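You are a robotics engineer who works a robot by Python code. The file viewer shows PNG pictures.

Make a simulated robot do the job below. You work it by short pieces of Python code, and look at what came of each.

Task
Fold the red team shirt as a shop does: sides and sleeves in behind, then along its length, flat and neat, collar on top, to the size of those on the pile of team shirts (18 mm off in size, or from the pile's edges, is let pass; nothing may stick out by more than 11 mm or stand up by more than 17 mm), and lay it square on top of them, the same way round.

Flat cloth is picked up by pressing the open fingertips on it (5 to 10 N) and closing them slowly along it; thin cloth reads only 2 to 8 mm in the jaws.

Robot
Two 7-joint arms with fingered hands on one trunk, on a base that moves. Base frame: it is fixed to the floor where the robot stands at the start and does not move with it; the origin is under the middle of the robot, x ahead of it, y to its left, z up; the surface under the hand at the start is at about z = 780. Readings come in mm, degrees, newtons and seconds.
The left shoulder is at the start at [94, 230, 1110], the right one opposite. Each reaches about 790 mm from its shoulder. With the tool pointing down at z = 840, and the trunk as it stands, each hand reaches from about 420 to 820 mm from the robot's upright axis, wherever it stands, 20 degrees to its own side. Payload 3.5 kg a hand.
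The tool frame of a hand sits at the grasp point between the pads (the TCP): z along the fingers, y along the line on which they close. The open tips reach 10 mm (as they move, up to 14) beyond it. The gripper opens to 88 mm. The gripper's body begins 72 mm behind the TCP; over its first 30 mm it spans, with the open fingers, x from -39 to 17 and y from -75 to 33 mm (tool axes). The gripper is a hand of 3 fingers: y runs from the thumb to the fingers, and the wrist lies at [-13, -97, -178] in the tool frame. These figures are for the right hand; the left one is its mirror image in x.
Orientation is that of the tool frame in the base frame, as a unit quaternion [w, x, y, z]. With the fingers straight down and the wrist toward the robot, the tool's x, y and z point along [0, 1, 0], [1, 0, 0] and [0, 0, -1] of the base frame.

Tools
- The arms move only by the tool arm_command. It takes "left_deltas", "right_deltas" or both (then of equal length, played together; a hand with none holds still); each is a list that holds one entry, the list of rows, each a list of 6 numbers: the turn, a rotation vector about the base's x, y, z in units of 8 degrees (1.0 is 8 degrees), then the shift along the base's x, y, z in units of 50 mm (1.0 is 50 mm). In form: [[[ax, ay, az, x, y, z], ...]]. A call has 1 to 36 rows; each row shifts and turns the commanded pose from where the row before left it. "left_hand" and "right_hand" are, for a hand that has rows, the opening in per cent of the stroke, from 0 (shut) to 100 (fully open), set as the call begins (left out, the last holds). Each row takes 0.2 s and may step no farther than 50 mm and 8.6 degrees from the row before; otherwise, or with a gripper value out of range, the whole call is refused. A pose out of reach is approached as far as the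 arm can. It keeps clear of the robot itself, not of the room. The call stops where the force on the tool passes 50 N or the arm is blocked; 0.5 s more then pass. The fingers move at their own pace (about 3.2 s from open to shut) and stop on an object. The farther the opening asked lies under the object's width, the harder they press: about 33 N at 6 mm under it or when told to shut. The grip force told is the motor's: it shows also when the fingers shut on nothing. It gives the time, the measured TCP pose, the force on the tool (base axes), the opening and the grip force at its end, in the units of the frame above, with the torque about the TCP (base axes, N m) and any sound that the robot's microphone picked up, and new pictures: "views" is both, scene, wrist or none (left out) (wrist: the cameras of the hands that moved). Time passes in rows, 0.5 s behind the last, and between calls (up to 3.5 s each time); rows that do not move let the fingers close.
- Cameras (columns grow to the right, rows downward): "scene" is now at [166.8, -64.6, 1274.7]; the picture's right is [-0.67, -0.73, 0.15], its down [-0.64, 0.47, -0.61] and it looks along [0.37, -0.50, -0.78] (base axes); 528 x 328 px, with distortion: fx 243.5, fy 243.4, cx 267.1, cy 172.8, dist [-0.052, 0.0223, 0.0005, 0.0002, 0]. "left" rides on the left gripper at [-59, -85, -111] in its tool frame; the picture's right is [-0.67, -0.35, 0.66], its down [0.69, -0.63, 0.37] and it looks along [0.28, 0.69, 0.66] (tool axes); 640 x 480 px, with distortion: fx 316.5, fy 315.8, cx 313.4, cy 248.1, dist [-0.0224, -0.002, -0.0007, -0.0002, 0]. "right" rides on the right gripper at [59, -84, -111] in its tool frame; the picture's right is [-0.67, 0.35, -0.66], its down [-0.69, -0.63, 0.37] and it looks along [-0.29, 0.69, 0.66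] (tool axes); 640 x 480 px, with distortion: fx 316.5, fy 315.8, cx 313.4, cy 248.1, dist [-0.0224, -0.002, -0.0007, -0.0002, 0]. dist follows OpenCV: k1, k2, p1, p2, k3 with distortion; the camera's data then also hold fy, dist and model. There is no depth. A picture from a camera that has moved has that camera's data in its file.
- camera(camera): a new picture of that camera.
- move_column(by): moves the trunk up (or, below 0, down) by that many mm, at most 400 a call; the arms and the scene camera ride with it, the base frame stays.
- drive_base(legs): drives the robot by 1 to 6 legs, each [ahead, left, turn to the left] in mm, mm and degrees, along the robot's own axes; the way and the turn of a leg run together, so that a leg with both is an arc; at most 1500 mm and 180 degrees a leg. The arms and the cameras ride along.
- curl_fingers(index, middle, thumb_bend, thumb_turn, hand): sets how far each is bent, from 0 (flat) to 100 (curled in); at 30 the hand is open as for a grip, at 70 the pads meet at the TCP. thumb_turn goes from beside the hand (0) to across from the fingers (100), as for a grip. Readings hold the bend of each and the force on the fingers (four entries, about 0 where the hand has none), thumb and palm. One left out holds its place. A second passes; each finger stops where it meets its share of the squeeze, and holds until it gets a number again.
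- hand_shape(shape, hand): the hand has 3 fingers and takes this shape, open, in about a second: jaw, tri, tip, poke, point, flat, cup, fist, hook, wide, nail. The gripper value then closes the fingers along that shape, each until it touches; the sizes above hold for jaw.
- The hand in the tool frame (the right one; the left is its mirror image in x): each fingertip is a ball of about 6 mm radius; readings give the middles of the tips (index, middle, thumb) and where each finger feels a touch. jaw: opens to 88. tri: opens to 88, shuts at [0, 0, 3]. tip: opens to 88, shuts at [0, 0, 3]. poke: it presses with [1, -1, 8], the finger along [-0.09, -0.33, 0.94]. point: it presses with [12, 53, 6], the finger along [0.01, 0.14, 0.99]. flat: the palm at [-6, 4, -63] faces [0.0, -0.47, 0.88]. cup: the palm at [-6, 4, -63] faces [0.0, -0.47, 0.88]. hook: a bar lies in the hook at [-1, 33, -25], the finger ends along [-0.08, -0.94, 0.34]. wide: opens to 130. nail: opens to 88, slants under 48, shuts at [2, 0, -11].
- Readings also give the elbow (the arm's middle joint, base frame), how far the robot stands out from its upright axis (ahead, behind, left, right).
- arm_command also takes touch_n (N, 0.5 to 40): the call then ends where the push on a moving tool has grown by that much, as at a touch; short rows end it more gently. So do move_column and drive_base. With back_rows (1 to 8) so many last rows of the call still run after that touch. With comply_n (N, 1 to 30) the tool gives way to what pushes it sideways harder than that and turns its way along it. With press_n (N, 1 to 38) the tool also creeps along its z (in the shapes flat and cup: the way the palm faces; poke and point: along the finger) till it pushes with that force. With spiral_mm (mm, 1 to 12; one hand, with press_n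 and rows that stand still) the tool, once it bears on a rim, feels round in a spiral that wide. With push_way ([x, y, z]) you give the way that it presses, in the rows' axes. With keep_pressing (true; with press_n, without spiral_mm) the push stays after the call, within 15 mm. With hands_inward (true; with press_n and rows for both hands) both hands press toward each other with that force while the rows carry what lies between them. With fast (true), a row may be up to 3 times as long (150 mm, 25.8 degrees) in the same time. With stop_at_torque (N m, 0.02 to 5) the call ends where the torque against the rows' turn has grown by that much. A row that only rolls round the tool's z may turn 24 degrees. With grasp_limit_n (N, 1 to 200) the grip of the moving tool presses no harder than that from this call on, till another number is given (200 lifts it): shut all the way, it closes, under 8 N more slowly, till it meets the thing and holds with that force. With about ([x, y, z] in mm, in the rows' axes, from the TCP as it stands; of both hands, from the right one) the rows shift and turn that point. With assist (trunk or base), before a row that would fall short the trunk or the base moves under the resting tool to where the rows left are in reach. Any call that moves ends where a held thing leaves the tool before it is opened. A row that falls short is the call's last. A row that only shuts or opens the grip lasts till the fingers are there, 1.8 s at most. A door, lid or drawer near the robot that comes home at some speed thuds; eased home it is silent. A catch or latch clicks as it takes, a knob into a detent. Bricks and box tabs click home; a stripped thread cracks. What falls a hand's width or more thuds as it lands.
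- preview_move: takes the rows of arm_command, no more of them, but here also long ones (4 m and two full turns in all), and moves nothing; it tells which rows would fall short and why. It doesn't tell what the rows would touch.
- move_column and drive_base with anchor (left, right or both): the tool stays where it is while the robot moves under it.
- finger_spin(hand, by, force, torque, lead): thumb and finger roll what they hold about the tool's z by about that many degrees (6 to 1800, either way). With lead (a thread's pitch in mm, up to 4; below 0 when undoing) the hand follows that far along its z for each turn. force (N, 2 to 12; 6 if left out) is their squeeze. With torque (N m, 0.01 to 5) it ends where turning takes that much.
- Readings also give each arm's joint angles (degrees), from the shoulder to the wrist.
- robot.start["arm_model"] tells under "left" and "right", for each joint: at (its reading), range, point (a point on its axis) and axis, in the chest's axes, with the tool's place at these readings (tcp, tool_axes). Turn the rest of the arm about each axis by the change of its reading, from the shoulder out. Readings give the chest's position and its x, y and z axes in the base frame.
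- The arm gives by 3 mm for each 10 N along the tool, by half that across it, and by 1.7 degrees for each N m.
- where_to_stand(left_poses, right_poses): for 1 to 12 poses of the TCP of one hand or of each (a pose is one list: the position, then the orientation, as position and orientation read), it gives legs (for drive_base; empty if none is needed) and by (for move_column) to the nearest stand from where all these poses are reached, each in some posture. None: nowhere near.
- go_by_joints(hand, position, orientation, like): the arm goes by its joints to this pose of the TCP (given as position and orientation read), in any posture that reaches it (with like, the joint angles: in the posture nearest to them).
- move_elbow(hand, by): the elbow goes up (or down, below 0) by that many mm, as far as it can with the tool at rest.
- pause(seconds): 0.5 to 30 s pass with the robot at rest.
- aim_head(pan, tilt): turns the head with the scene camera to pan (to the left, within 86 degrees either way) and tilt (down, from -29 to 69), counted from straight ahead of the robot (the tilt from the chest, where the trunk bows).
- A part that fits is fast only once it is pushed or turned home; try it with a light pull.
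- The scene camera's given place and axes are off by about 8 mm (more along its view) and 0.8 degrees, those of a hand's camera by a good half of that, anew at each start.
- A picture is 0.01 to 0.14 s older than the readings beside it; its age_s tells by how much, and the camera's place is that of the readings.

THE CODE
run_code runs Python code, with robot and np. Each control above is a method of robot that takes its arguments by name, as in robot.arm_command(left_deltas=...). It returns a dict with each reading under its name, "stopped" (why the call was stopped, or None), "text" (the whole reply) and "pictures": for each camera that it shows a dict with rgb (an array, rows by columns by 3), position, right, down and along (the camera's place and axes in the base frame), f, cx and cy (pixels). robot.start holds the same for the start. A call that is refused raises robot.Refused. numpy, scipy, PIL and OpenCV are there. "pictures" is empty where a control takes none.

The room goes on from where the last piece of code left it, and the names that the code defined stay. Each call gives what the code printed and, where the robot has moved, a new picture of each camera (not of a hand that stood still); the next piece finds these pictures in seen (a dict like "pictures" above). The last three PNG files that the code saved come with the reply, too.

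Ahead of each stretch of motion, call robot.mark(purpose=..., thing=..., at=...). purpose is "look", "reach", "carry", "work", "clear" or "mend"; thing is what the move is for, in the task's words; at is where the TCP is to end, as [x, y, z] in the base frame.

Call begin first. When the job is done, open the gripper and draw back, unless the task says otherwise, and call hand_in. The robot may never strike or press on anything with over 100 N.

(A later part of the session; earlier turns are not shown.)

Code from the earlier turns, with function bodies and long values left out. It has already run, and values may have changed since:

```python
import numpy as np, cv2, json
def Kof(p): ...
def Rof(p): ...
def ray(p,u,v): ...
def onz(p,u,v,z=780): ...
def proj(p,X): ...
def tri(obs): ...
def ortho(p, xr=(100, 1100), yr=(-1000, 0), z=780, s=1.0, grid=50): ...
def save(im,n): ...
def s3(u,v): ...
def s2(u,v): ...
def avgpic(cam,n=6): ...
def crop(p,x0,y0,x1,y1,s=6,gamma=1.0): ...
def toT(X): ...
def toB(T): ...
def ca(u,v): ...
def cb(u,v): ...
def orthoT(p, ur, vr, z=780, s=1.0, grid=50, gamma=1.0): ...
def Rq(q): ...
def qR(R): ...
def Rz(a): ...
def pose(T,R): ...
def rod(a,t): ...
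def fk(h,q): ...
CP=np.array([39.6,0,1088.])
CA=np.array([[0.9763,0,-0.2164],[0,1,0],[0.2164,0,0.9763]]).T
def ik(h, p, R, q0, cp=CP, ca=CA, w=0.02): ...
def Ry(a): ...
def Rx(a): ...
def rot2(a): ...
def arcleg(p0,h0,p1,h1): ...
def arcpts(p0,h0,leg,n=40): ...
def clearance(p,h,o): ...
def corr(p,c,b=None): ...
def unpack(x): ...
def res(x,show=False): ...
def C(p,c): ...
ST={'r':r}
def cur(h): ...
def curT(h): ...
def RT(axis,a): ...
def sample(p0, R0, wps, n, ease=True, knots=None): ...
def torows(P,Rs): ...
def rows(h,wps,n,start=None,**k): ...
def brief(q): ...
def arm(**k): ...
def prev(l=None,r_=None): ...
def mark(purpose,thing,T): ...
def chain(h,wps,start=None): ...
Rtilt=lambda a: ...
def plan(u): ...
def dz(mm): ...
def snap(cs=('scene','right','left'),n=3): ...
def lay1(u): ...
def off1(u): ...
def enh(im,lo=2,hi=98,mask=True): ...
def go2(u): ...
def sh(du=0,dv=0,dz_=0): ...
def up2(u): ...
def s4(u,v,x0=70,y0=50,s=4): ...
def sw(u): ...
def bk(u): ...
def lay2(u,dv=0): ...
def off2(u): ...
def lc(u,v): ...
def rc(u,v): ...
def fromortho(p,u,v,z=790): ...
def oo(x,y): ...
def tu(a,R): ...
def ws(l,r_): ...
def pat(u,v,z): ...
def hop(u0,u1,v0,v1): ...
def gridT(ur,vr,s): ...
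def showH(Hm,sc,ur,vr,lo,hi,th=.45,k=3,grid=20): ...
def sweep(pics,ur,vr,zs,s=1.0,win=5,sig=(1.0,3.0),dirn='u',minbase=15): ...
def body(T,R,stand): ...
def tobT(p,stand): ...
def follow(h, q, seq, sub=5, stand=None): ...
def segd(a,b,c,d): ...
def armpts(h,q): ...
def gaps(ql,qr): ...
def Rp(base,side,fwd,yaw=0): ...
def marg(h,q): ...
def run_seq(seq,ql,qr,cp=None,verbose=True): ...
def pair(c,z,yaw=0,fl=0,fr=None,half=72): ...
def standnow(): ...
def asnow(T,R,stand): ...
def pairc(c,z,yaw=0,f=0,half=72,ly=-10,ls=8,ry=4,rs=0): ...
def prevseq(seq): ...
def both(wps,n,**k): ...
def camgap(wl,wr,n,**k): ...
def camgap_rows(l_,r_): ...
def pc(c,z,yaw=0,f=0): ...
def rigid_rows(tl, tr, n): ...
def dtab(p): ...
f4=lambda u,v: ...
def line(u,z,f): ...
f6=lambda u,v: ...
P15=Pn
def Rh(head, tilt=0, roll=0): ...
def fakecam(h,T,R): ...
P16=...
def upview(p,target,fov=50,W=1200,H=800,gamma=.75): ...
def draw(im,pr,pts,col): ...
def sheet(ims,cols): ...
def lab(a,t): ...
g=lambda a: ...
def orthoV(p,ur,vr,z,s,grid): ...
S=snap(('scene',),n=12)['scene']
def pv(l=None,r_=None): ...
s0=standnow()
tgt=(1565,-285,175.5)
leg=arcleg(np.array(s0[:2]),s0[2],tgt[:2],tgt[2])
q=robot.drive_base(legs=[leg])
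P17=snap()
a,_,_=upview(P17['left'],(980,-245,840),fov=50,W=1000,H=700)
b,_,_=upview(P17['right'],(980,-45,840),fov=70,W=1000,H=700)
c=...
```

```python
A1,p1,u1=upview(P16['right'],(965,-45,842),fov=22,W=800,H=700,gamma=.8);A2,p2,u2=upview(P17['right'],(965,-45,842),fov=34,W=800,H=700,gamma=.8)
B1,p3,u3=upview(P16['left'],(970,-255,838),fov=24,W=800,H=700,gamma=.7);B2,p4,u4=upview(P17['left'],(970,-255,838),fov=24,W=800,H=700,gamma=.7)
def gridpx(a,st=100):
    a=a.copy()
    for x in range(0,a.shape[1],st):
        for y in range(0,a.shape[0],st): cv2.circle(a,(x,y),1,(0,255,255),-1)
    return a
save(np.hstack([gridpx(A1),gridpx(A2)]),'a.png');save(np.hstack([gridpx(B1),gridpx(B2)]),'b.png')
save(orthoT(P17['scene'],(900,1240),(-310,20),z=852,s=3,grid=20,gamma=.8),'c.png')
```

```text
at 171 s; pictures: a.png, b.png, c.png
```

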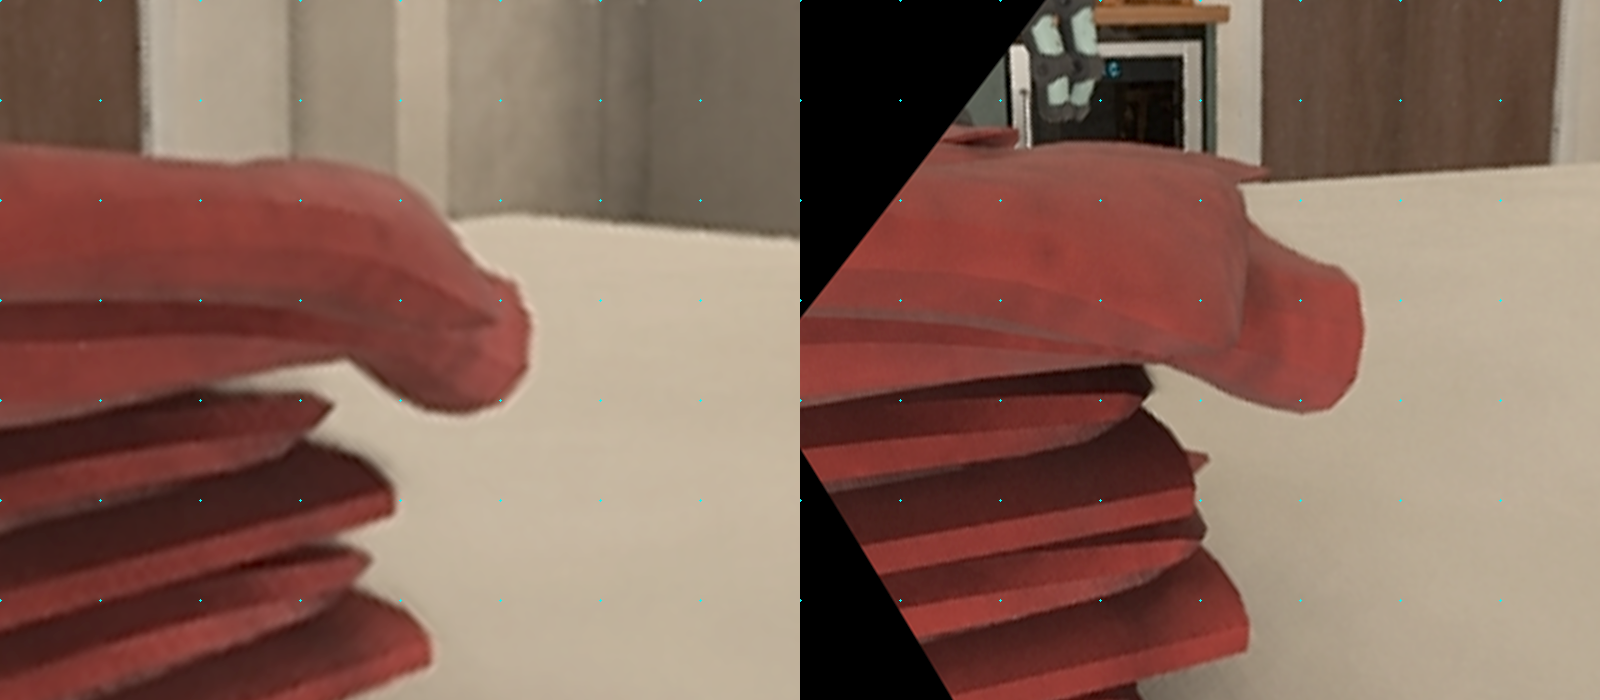

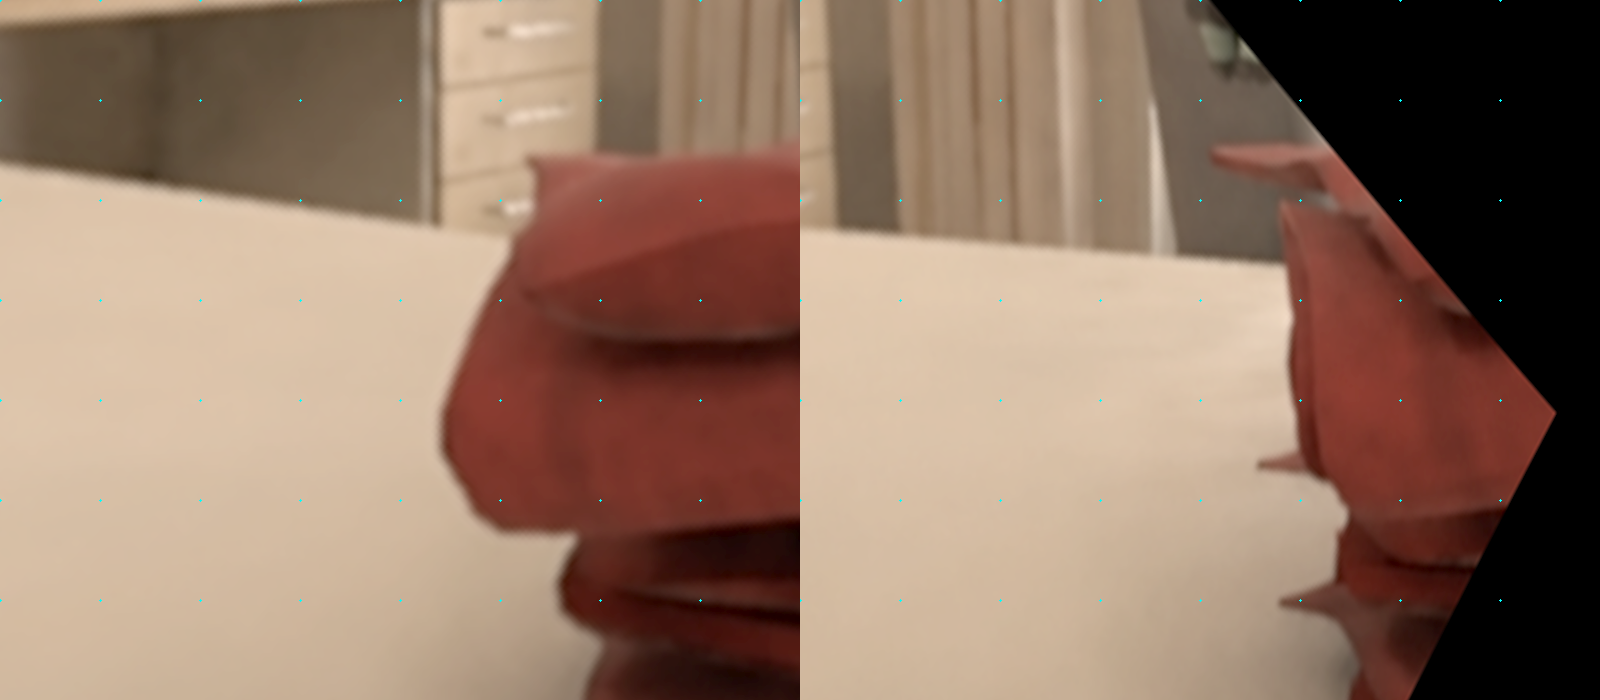

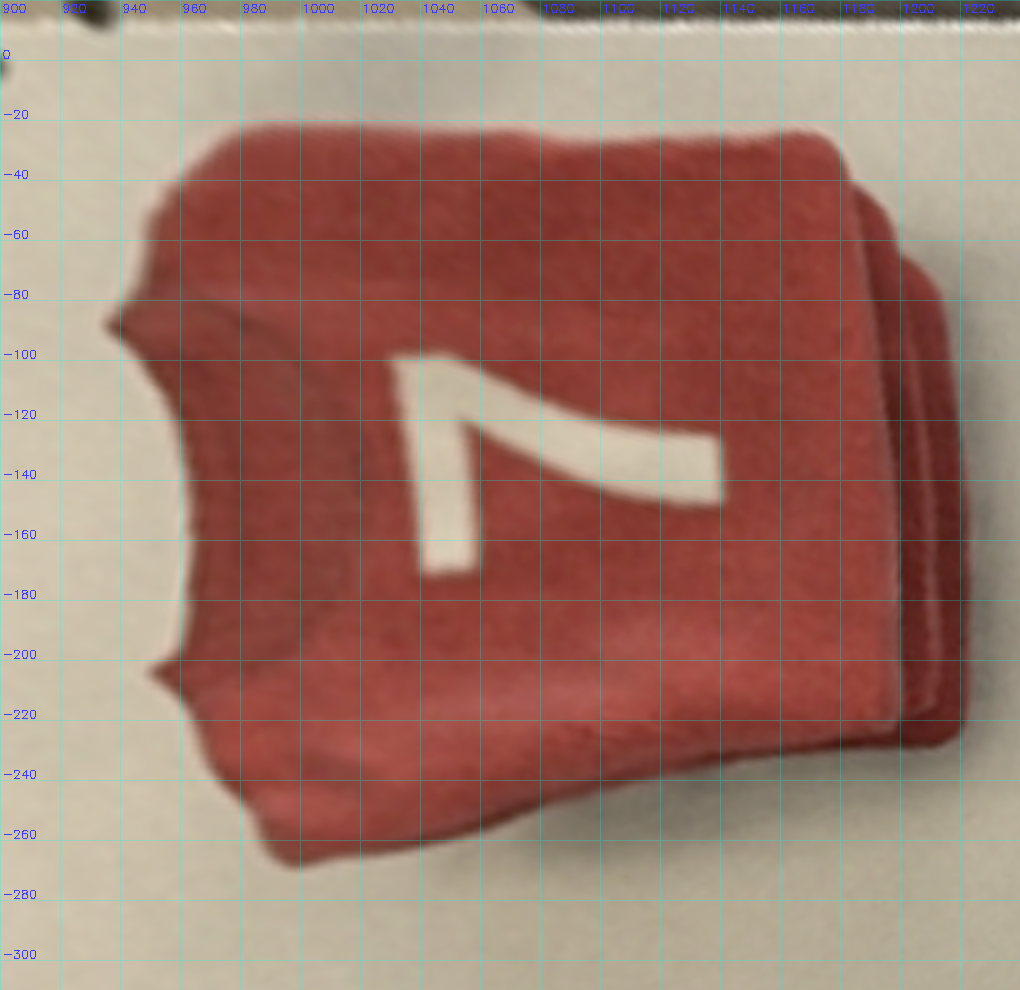

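```python
def T2(name,obs):
    X,e=tri([(p,*un(x,y)) for p,un,x,y in obs]);print(name,toT(X).round(1),e);return toT(X)
R6,R7,L6,L7=P16['right'],P17['right'],P16['left'],P17['left']
T2('far hem outer',[(R6,u1,530,335),(R7,u2,563,330)])
T2('far hem top',[(R6,u1,515,282),(R7,u2,555,282)])
T2('far hem bottom',[(R6,u1,455,413),(R7,u2,505,413)])
T2('far shoulder corner',[(R6,u1,495,322),(R7,u2,437,347)])
T2('pile top shirt hem corner far',[(R6,u1,394,513),(R7,u2,393,516)])
T2('pile 2nd hem corner far',[(R6,u1,431,665),(R7,u2,448,650)])
T2('pile top shoulder',[(R6,u1,333,405),(R7,u2,350,393)])
T2('near hem outer',[(L6,u3,443,430),(L7,u4,515,430)])
T2('near hem low',[(L6,u3,500,528),(L7,u4,560,520)])
T2('near collar tip',[(L6,u3,528,158),(L7,u4,412,153)])
def rayat(p,un,x,y,v):
    d=toT(ray(p,*un(x,y)));c=toT(p['position']);return (c+d*(v-c[1])/d[1]).round(1)
for v in(-270,-260,-250,-240,-220,-205): print(v,'sh corner',rayat(L6,u3,525,290,v),'flap tip',rayat(L7,u4,483,202,v),'tip',rayat(L7,u4,412,153,v),'pile tips',rayat(L7,u4,458,465,v),rayat(L7,u4,480,602,v))
```

```text
far hem outer [944.9 -42.7 842.4] [0.6, 0.6]
far hem top [945.2 -44.8 848.3] [0.1, 0.1]
far hem bottom [948.1 -51.8 830.8] [0.5, 0.5]
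far shoulder corner [968.2 -27.  847.4] [0.2, 0.2]
pile top shirt hem corner far [966.3 -44.5 822.3] [0.4, 0.4]
pile 2nd hem corner far [957.8 -46.7 801.6] [0.1, 0.1]
pile top shoulder [968.4 -52.9 834.9] [0.0, 0.0]
near hem outer [ 989.2 -271.6  835.3] [0.3, 0.3]
near hem low [ 992.8 -266.3  824.1] [0.3, 0.3]
near collar tip [ 953.  -206.1  853.4] [0.1, 0.1]
-270 sh corner [ 998.1 -270.   851.4] flap tip [ 984.9 -270.   858.6] tip [ 977.1 -270.   863.3] pile tips [ 982.4 -270.   829.9] [ 985.1 -270.   814.6]
-260 sh corner [ 991.1 -260.   848.8] flap tip [ 981.6 -260.   856.8] tip [ 973.3 -260.   861.7] pile tips [ 978.9 -260.   826.6] [ 981.7 -260.   810.4]
-250 sh corner [ 984.  -250.   846.1] flap tip [ 978.2 -250.   855. ] tip [ 969.5 -250.   860.2] pile tips [ 975.5 -250.   823.2] [ 978.4 -250.   806.2]
-240 sh corner [ 976.9 -240.   843.5] flap tip [ 974.9 -240.   853.2] tip [ 965.8 -240.   858.7] pile tips [ 972.  -240.   819.9] [ 975.1 -240.   802. ]
-220 sh corner [ 962.7 -220.   838.3] flap tip [ 968.2 -220.   849.7] tip [ 958.3 -220.   855.6] pile tips [ 965.1 -220.   813.2] [ 968.4 -220.   793.7]
-205 sh corner [ 952.1 -205.   834.3] flap tip [ 963.2 -205.   847. ] tip [ 952.6 -205.   853.4] pile tips [ 959.8 -205.   808.1] [ 963.5 -205.   787.4]
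at 171 s; pictures: none, as the robot has not moved
```

```python
def camT(h,T,R): return toT(toB(T)+R@np.array([59 if h=='right' else -59,-85,-111])).round()
for ro in(-10,10): print(ro,camT('left',(0,0,0),Rh(185,-35,ro)),camT('right',(0,0,0),Rh(185,-35,ro)))
WL=[((925,-355,872),Rh(155,10)),((965,-262,893),Rh(191,-35))]
WR=[((910,22,872),Rh(215,10)),((950,-5,893),Rh(185,-33))]
l=rows('left',WL,14);r_=rows('right',WR,14);pv(l,r_);print(camgap_rows(l,r_),np.abs(np.array(l)).max(0).round(2),np.linalg.norm(np.array(l)[:,:3],axis=1).max(),np.linalg.norm(np.array(r_)[:,:3],axis=1).max())
```

```text
-10 [ -2.  39. 147.] [ 19. -76. 130.]
10 [  6.  78. 130.] [  4. -39. 147.]
    every row is in reach
[526. 506. 472. 434. 395. 357. 322. 287. 253. 220. 189. 162. 146. 140.] [0.51 0.72 0.58 0.17 0.22 0.19] 0.969006281752243 0.9135208505170892
at 171 s; pictures: scene
```

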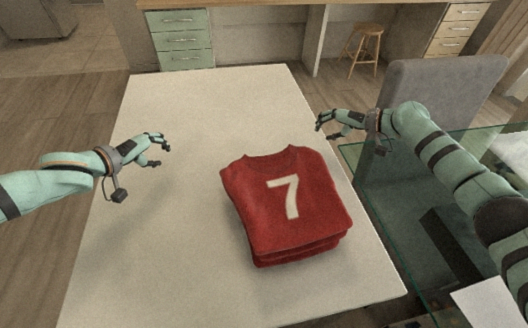

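```python
mark('mend','red team shirt',(965,-262,893))
arm(left_deltas=l,right_deltas=r_,left_hand=36,right_hand=32)
P18=snap()
for c in P18: print(c, toT(P18[c]['position']).round(0))
save(np.hstack([orthoT(P18['left'],(910,1110),(-300,0),z=852,s=3.5,grid=20,gamma=.8),orthoT(P18['right'],(910,1110),(-300,0),z=852,s=3.5,grid=20,gamma=.8)]),'a.png')
```

```text
t 174.2 stopped None {"left joints allow a turn about the tool's z of": [80.0, -30.0], "right joints allow a turn about the tool's z of": [70.0, -40.0]}
left T [ 964.9 -261.3  892.8] zT [ 0.56  0.11 -0.82] yT [-0.81 -0.15 -0.57] F_T [-0.6  0.8 -0.7] w 30.8 g 0.0 ff [0.1, 0.1, 0.1, 0.1, 0.1, 0.0] q [ 102.   28.  -78.   55.  125. -104.   97.]
right T [949.4  -4.2 893.2] zT [ 0.54  0.05 -0.84] yT [-0.84 -0.07 -0.54] F_T [ 2.  -0.9  1.7] w 27.2 g 0.0 ff [0.0, 0.0, 0.0, 0.1, 0.1, 0.0] q [ 98.  48. -82.  55. 127. -98.  48.]
scene [1357. -250. 1273.]
right [ 968.  -59. 1032.]
left [ 960. -201. 1043.]
at 174 s; pictures: scene, right, left, a.png
```

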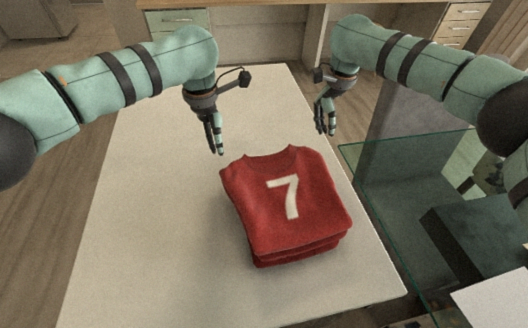

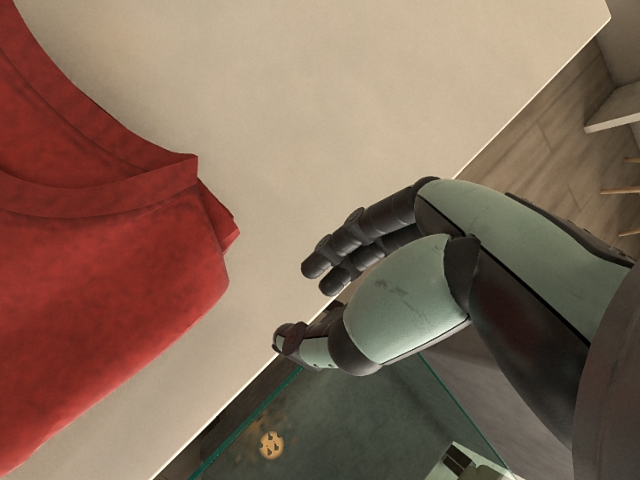

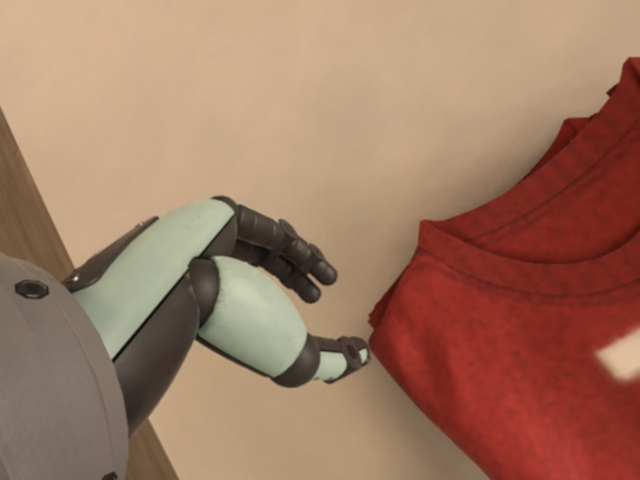

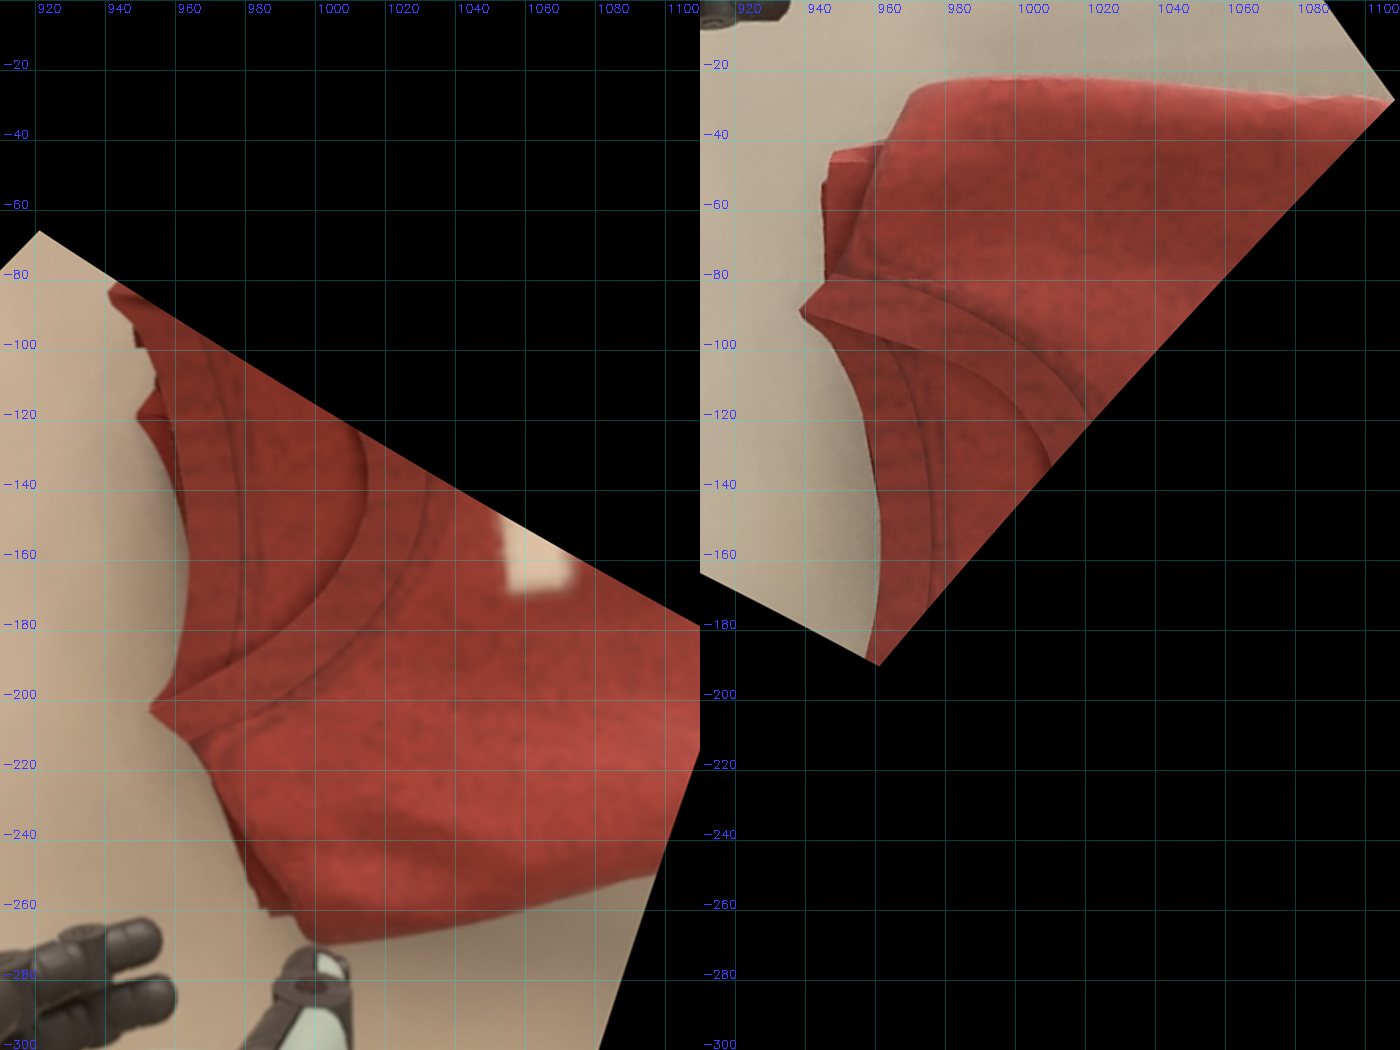

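```python
def bigortho(p,ur,vr,z,s,gamma=.7): return orthoT(p,ur,vr,z=z,s=s,grid=10,gamma=gamma)
a=bigortho(P18['left'],(945,1015),(-280,-190),848,10,.6);b=bigortho(P18['right'],(930,1000),(-110,-20),850,10,.7)
save(np.hstack([a,b]),'a.png')
def rayline(p,un,x,y,vs):
    return [rayat(p,un,x,y,v).tolist() for v in vs]
for xy in[(443,430),(455,375),(480,315),(500,278),(515,255)]: print('near flap',xy,rayline(L6,u3,*xy,(-268,-262,-256,-250)))
for xy in[(525,290),(520,240),(535,200),(528,158)]: print('near sh',xy,rayline(L6,u3,*xy,(-268,-256,-244)))
for xy in[(555,282),(535,266),(510,262),(480,243),(450,222)]: print('far flap',xy,rayline(R7,u2,*xy,(-48,-56,-64,-72,-80)))
for xy in[(437,347),(445,290),(448,230),(440,183),(470,172)]: print('far sh',xy,rayline(R7,u2,*xy,(-28,-40,-52,-64,-76,-88)))
```

```text
near flap (443, 430) [[986.4, -268.0, 834.4], [981.8, -262.0, 832.1], [977.1, -256.0, 829.9], [972.5, -250.0, 827.7]]
near flap (455, 375) [[988.0, -268.0, 840.6], [983.4, -262.0, 838.6], [978.8, -256.0, 836.7], [974.2, -250.0, 834.7]]
near flap (480, 315) [[991.2, -268.0, 847.5], [986.7, -262.0, 845.8], [982.2, -256.0, 844.1], [977.7, -250.0, 842.4]]
near flap (500, 278) [[993.6, -268.0, 851.7], [989.2, -262.0, 850.1], [984.9, -256.0, 848.6], [980.5, -250.0, 847.0]]
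near flap (515, 255) [[995.4, -268.0, 854.3], [991.1, -262.0, 852.8], [986.8, -256.0, 851.4], [982.5, -250.0, 849.9]]
near sh (525, 290) [[996.7, -268.0, 850.9], [988.2, -256.0, 847.7], [979.7, -244.0, 844.6]]
near sh (520, 240) [[996.0, -268.0, 855.9], [987.5, -256.0, 853.1], [978.9, -244.0, 850.4]]
near sh (535, 200) [[997.8, -268.0, 860.1], [989.3, -256.0, 857.6], [980.9, -244.0, 855.2]]
near sh (528, 158) [[996.8, -268.0, 864.1], [988.3, -256.0, 862.0], [979.8, -244.0, 860.0]]
far flap (555, 282) [[943.5, -48.0, 847.6], [939.2, -56.0, 845.7], [934.8, -64.0, 843.7], [930.5, -72.0, 841.7], [926.1, -80.0, 839.7]]
far flap (535, 266) [[946.3, -48.0, 849.8], [942.1, -56.0, 848.0], [937.9, -64.0, 846.1], [933.8, -72.0, 844.3], [929.6, -80.0, 842.4]]
far flap (510, 262) [[949.7, -48.0, 850.6], [945.7, -56.0, 848.8], [941.7, -64.0, 847.0], [937.7, -72.0, 845.2], [933.7, -80.0, 843.4]]
far flap (480, 243) [[953.7, -48.0, 853.2], [949.9, -56.0, 851.5], [946.2, -64.0, 849.9], [942.4, -72.0, 848.2], [938.6, -80.0, 846.5]]
far flap (450, 222) [[957.6, -48.0, 855.9], [954.0, -56.0, 854.4], [950.5, -64.0, 852.9], [947.0, -72.0, 851.4], [943.4, -80.0, 849.9]]
far sh (437, 347) [[967.7, -28.0, 846.9], [962.5, -40.0, 843.4], [957.4, -52.0, 839.8], [952.2, -64.0, 836.3], [947.0, -76.0, 832.7], [941.9, -88.0, 829.2]]
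far sh (445, 290) [[966.9, -28.0, 852.8], [961.6, -40.0, 849.8], [956.4, -52.0, 846.9], [951.1, -64.0, 843.9], [945.9, -76.0, 841.0], [940.6, -88.0, 838.0]]
far sh (448, 230) [[966.6, -28.0, 858.9], [961.3, -40.0, 856.5], [956.1, -52.0, 854.2], [950.8, -64.0, 851.9], [945.5, -76.0, 849.6], [940.2, -88.0, 847.2]]
far sh (440, 183) [[967.5, -28.0, 863.6], [962.3, -40.0, 861.8], [957.1, -52.0, 859.9], [952.0, -64.0, 858.1], [946.8, -76.0, 856.2], [941.6, -88.0, 854.4]]
far sh (470, 172) [[964.3, -28.0, 864.5], [958.8, -40.0, 862.8], [953.3, -52.0, 861.0], [947.8, -64.0, 859.3], [942.2, -76.0, 857.5], [936.7, -88.0, 855.8]]
at 174 s; pictures: a.png
```

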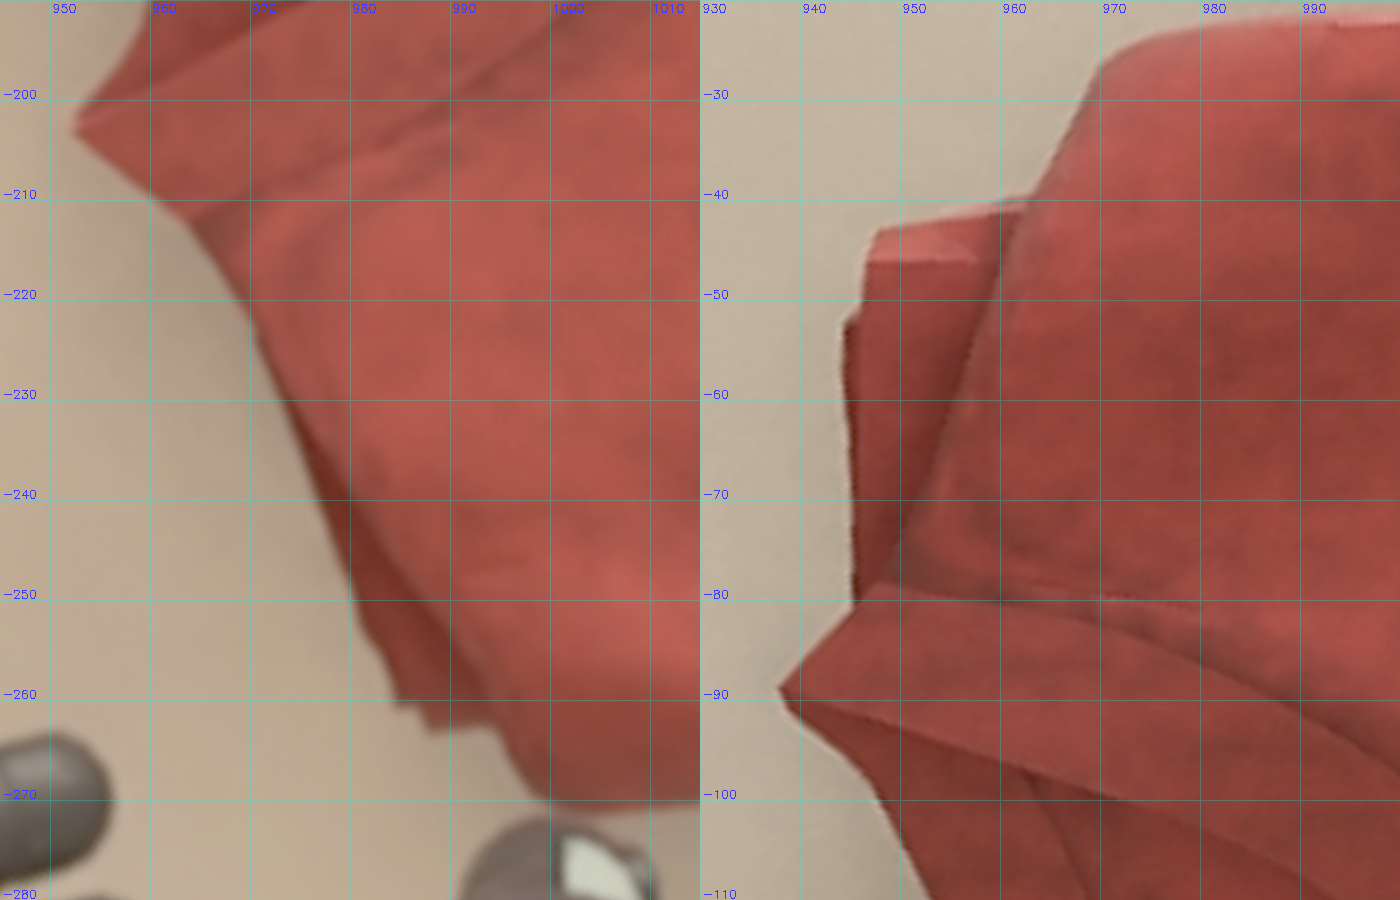

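```python
def hd(a): return np.array([np.cos(np.radians(a)),np.sin(np.radians(a)),0])
RL=Rh(198,-34,-14);RR=Rh(183,-33,14)
def tcp_for(contact,R): return np.array(contact,float)-3*toT(R[:,2])
GL=tcp_for(np.array([981.7,-253,847.5])-7.5*hd(200),RL);GR=tcp_for(np.array([946,-60,850.])-6.5*hd(182),RR);print(GL,GR)
def tipsT(h,T,R,w):
    s=1 if h=='right' else -1
    return [(np.array(T)+toT(R@np.array(x))).round(1).tolist() for x in([5*s,w/2+6,4],[-9*s,w/2+6,3.7],[0,-w/2-7,2])]
print(tipsT('left',GL,RL,30),tipsT('right',GR,RR,27),tipsT('left',GL,RL,1),tipsT('right',GR,RR,1),sep='\n')
PL=GL+4*hd(200);PR=GR+4*hd(182)
l=rows('left',[(PL+[-4,-1,22],RL),(PL,RL)],8);r_=rows('right',[(PR+[-2,6,24],RR),(PR,RR)],8);pv(l,r_);print(camgap_rows(l,r_))
EL=GL+[-7,55,4];ER=GR+[-1,-22,1]
print(camT('left',EL,RL),camT('right',ER,RR))
pv(chain('left',[(PL,RL),(GL,RL),(EL,RL),(EL+[-18,-5,3],RL)]),chain('right',[(PR,RR),(GR,RR),(ER,RR),(ER+[-16,0,3],RR)]))
```

```text
[ 987.42388876 -251.62809474  849.91323484] [950.87484666 -59.13135475 852.4412754 ]
[[970.5, -251.0, 836.0], [976.4, -263.5, 833.4], [1005.7, -245.2, 860.6]]
[[936.3, -65.7, 839.6], [937.3, -52.0, 837.0], [969.1, -58.7, 862.0]]
[[981.9, -247.3, 844.1], [987.8, -259.8, 841.5], [994.2, -248.9, 852.5]]
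[[947.2, -65.2, 846.7], [948.2, -51.4, 844.1], [958.2, -59.2, 854.9]]
    every row is in reach
[138. 136. 134. 135. 140. 140. 137. 136.]
[ 973. -167. 1003.] [ 956. -111. 1002.]
    every row is in reach
at 174 s; pictures: scene
```

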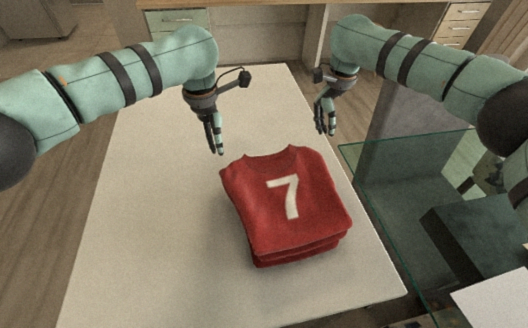

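```python
mark('mend','red team shirt',GL)
arm(left_deltas=l,right_deltas=r_)
P19=snap()
save(np.hstack([crop(P19['left'],260,200,460,420,4,.65),crop(P19['right'],180,200,380,420,4,.7)]),'a.png')
```

```text
t 176.8 stopped None {"left joints allow a turn about the tool's z of": [120.0, -50.0], "right joints allow a turn about the tool's z of": [50.0, -40.0]}
left T [ 983.3 -254.   849.7] zT [ 0.45  0.4  -0.8 ] yT [-0.78 -0.26 -0.57] F_T [0.3 2.6 0.3] w 30.8 g 0.0 ff [0.0, 0.1, 0.1, 0.1, 0.0, 0.0] q [ 94.  37. -78.  75. 113. -85. 113.]
right T [946.7 -59.5 852.1] zT [ 0.54 -0.21 -0.81] yT [-0.84 -0.05 -0.55] F_T [ 2.7 -1.   2.1] w 27.2 g 0.1 ff [0.0, 0.0, 0.1, 0.0, 0.0, 0.1] q [ 93.  45. -80.  54. 130. -87.  53.]
at 177 s; pictures: scene, right, left, a.png
```

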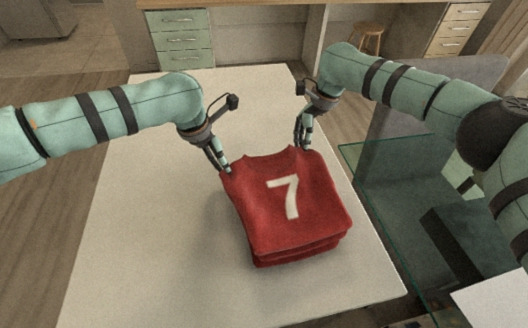

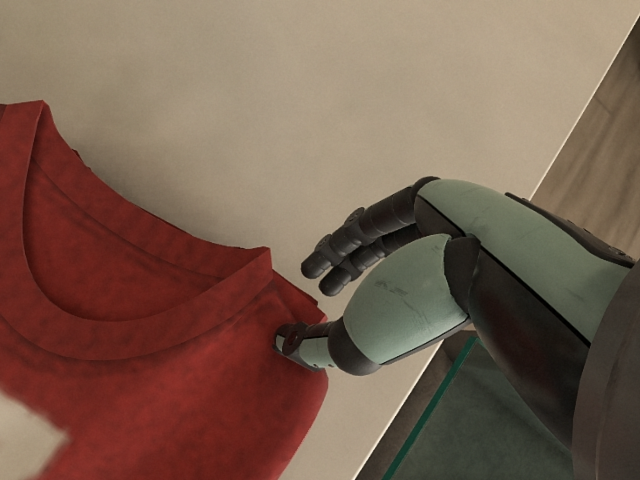

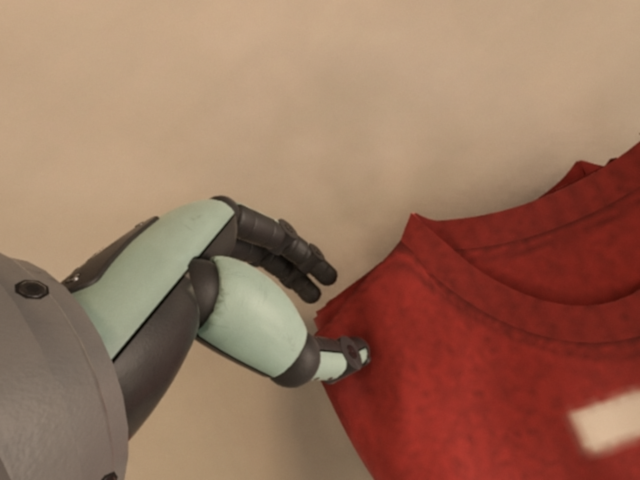

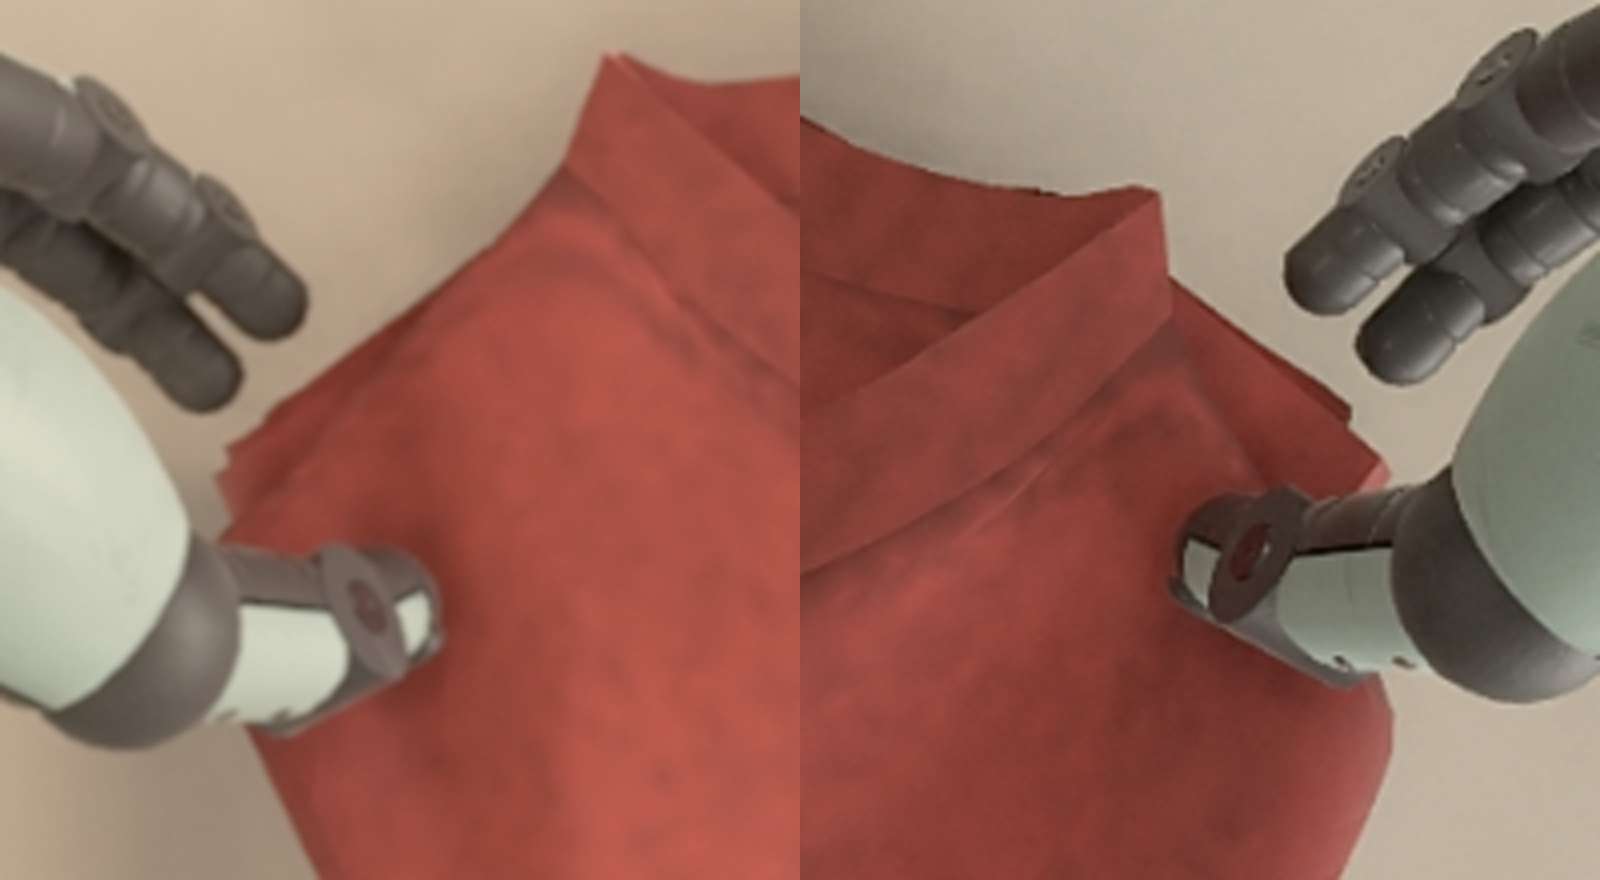

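```python
l=rows('left',[(GL+[0.5,0.5,-.5],RL)],2)+[[0]*6]*5;r_=rows('right',[(GR+[0.5,0,-1],RR)],2)+[[0]*6]*5
arm(left_deltas=l,right_deltas=r_,left_hand=0,right_hand=0)
P20=snap()
save(np.hstack([crop(P20['left'],260,200,460,420,4,.65),crop(P20['right'],180,200,380,420,4,.7)]),'a.png')
```

```text
t 178.8 stopped None {'left_mean force': [-0.15, 1.37, 2.17], 'right_mean force': [2.04, -1.42, 2.06], "left joints allow a turn about the tool's z of": [120.0, -50.0], "right joints allow a turn about the tool's z of": [60.0, -50.0]}
left T [ 987.8 -251.5  850.1] zT [ 0.44  0.4  -0.8 ] yT [-0.79 -0.26 -0.56] F_T [0.9 2.  2.6] w 0.0 g 33.0 ff [0.1, 0.0, 0.0, 0.1, 0.0, 0.1] q [ 94.  37. -78.  77. 112. -84. 114.]
right T [951.6 -59.8 851.4] zT [ 0.54 -0.21 -0.81] yT [-0.84 -0.05 -0.55] F_T [1.8 0.6 1.9] w 0.0 g 33.3 ff [0.1, 0.0, 0.1, 0.0, 0.1, 0.0] q [ 93.  46. -80.  56. 129. -87.  54.]
at 179 s; pictures: scene, right, left, a.png
```

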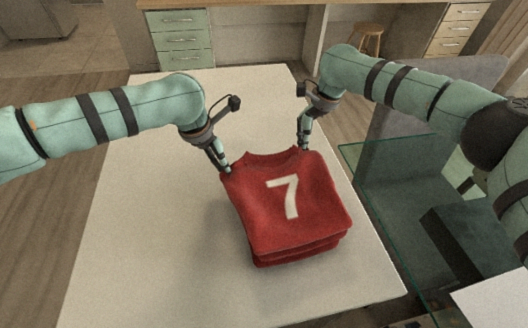

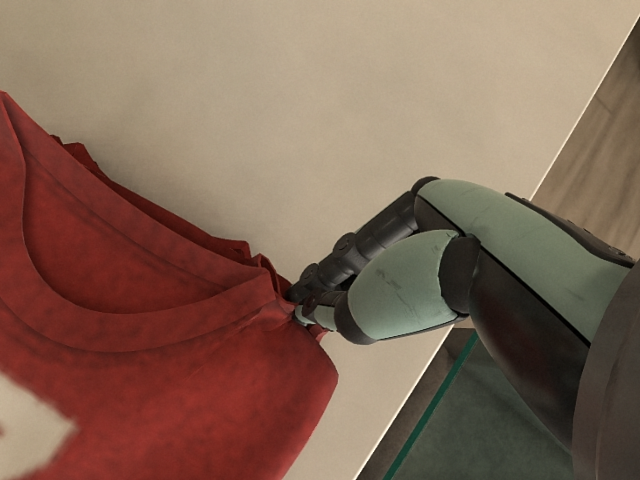

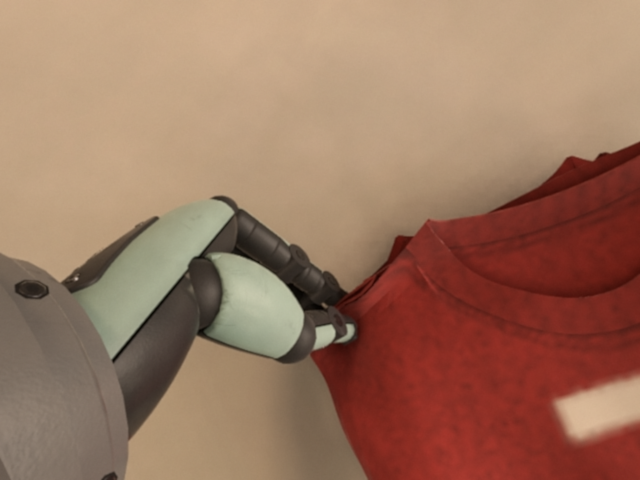

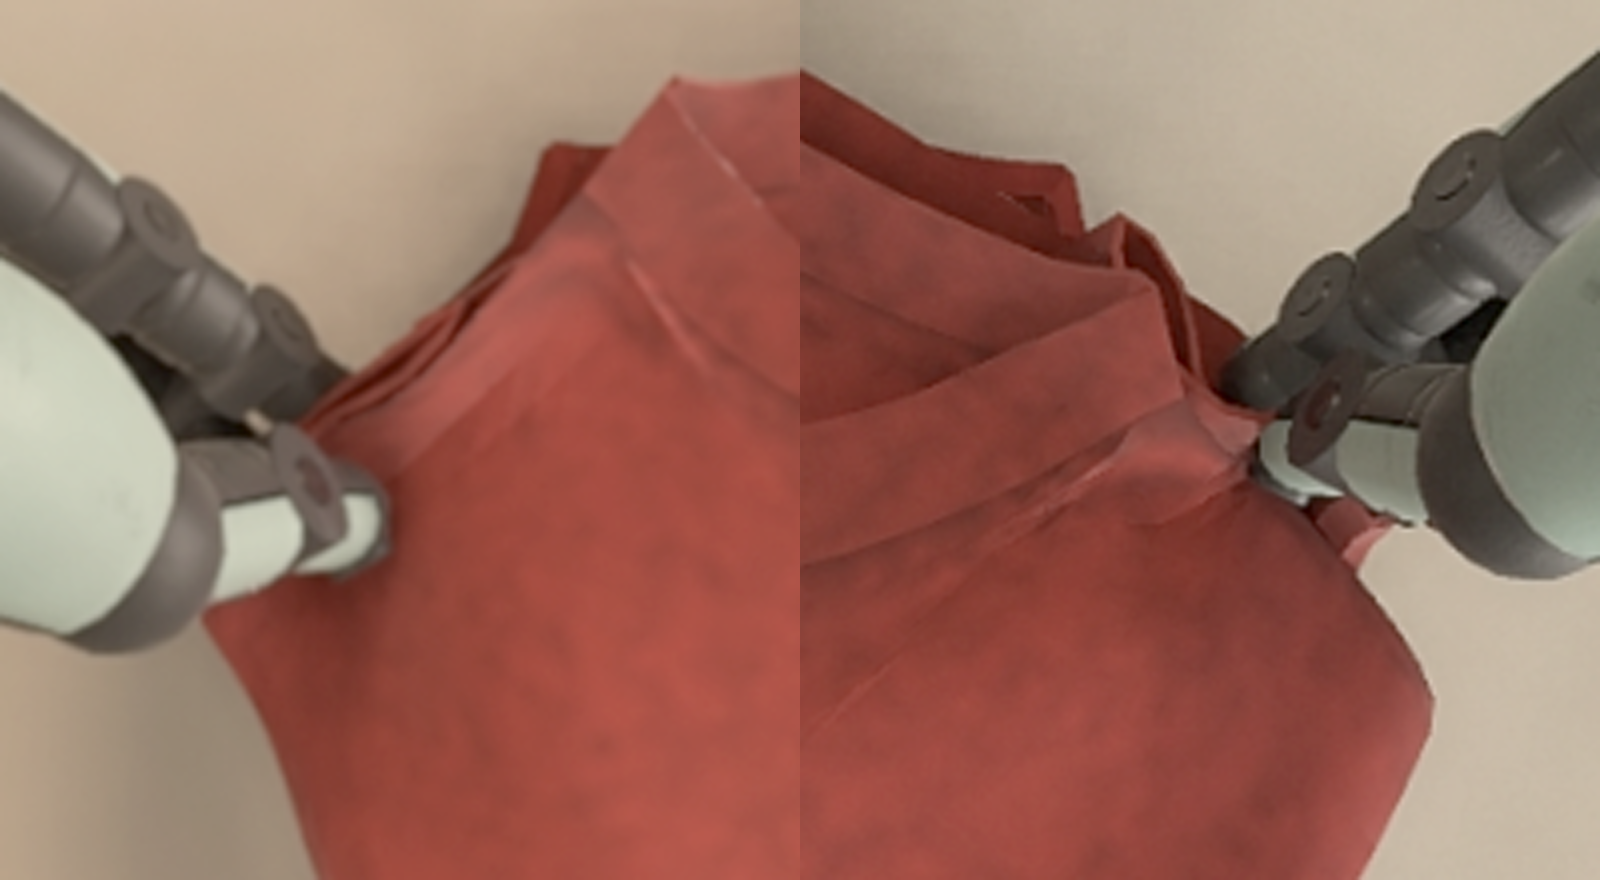

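```python
save(np.hstack([orthoT(P20['left'],(910,1070),(-290,-10),z=852,s=4,grid=20,gamma=.7),orthoT(P20['right'],(910,1070),(-290,-10),z=852,s=4,grid=20,gamma=.7)]),'b.png')
ML=GL+[-5,32,6];MR=GR+[-1,-13,2]
mark('mend','red team shirt',EL)
l=rows('left',[(ML,RL)],5);r_=rows('right',[(MR,RR)],5)
arm(left_deltas=l,right_deltas=r_)
P21=snap()
save(np.hstack([orthoT(P21['left'],(910,1070),(-290,-10),z=852,s=4,grid=20,gamma=.7),orthoT(P21['right'],(910,1070),(-290,-10),z=852,s=4,grid=20,gamma=.7)]),'a.png')
save(orthoT(P21['scene'],(900,1240),(-310,20),z=852,s=3,grid=20,gamma=.8),'c.png')
```

```text
t 180.5 stopped None {"left joints allow a turn about the tool's z of": [110.0, -40.0], "right joints allow a turn about the tool's z of": [60.0, -50.0]}
left T [ 982.1 -219.5  855.4] zT [ 0.44  0.4  -0.8 ] yT [-0.79 -0.26 -0.56] F_T [-0.2 -1.   1.1] w 0.0 g 33.2 ff [0.0, 0.0, 0.0, 0.1, 0.0, 0.0] q [ 96.  31. -78.  70. 113. -86. 114.]
right T [949.9 -72.1 854.4] zT [ 0.53 -0.22 -0.82] yT [-0.84 -0.04 -0.54] F_T [2.3 0.9 2.4] w 0.0 g 33.0 ff [0.0, 0.1, 0.1, 0.1, 0.0, 0.1] q [ 94.  45. -81.  57. 129. -86.  56.]
at 181 s; pictures: scene, right, left, b.png, a.png, c.png
```

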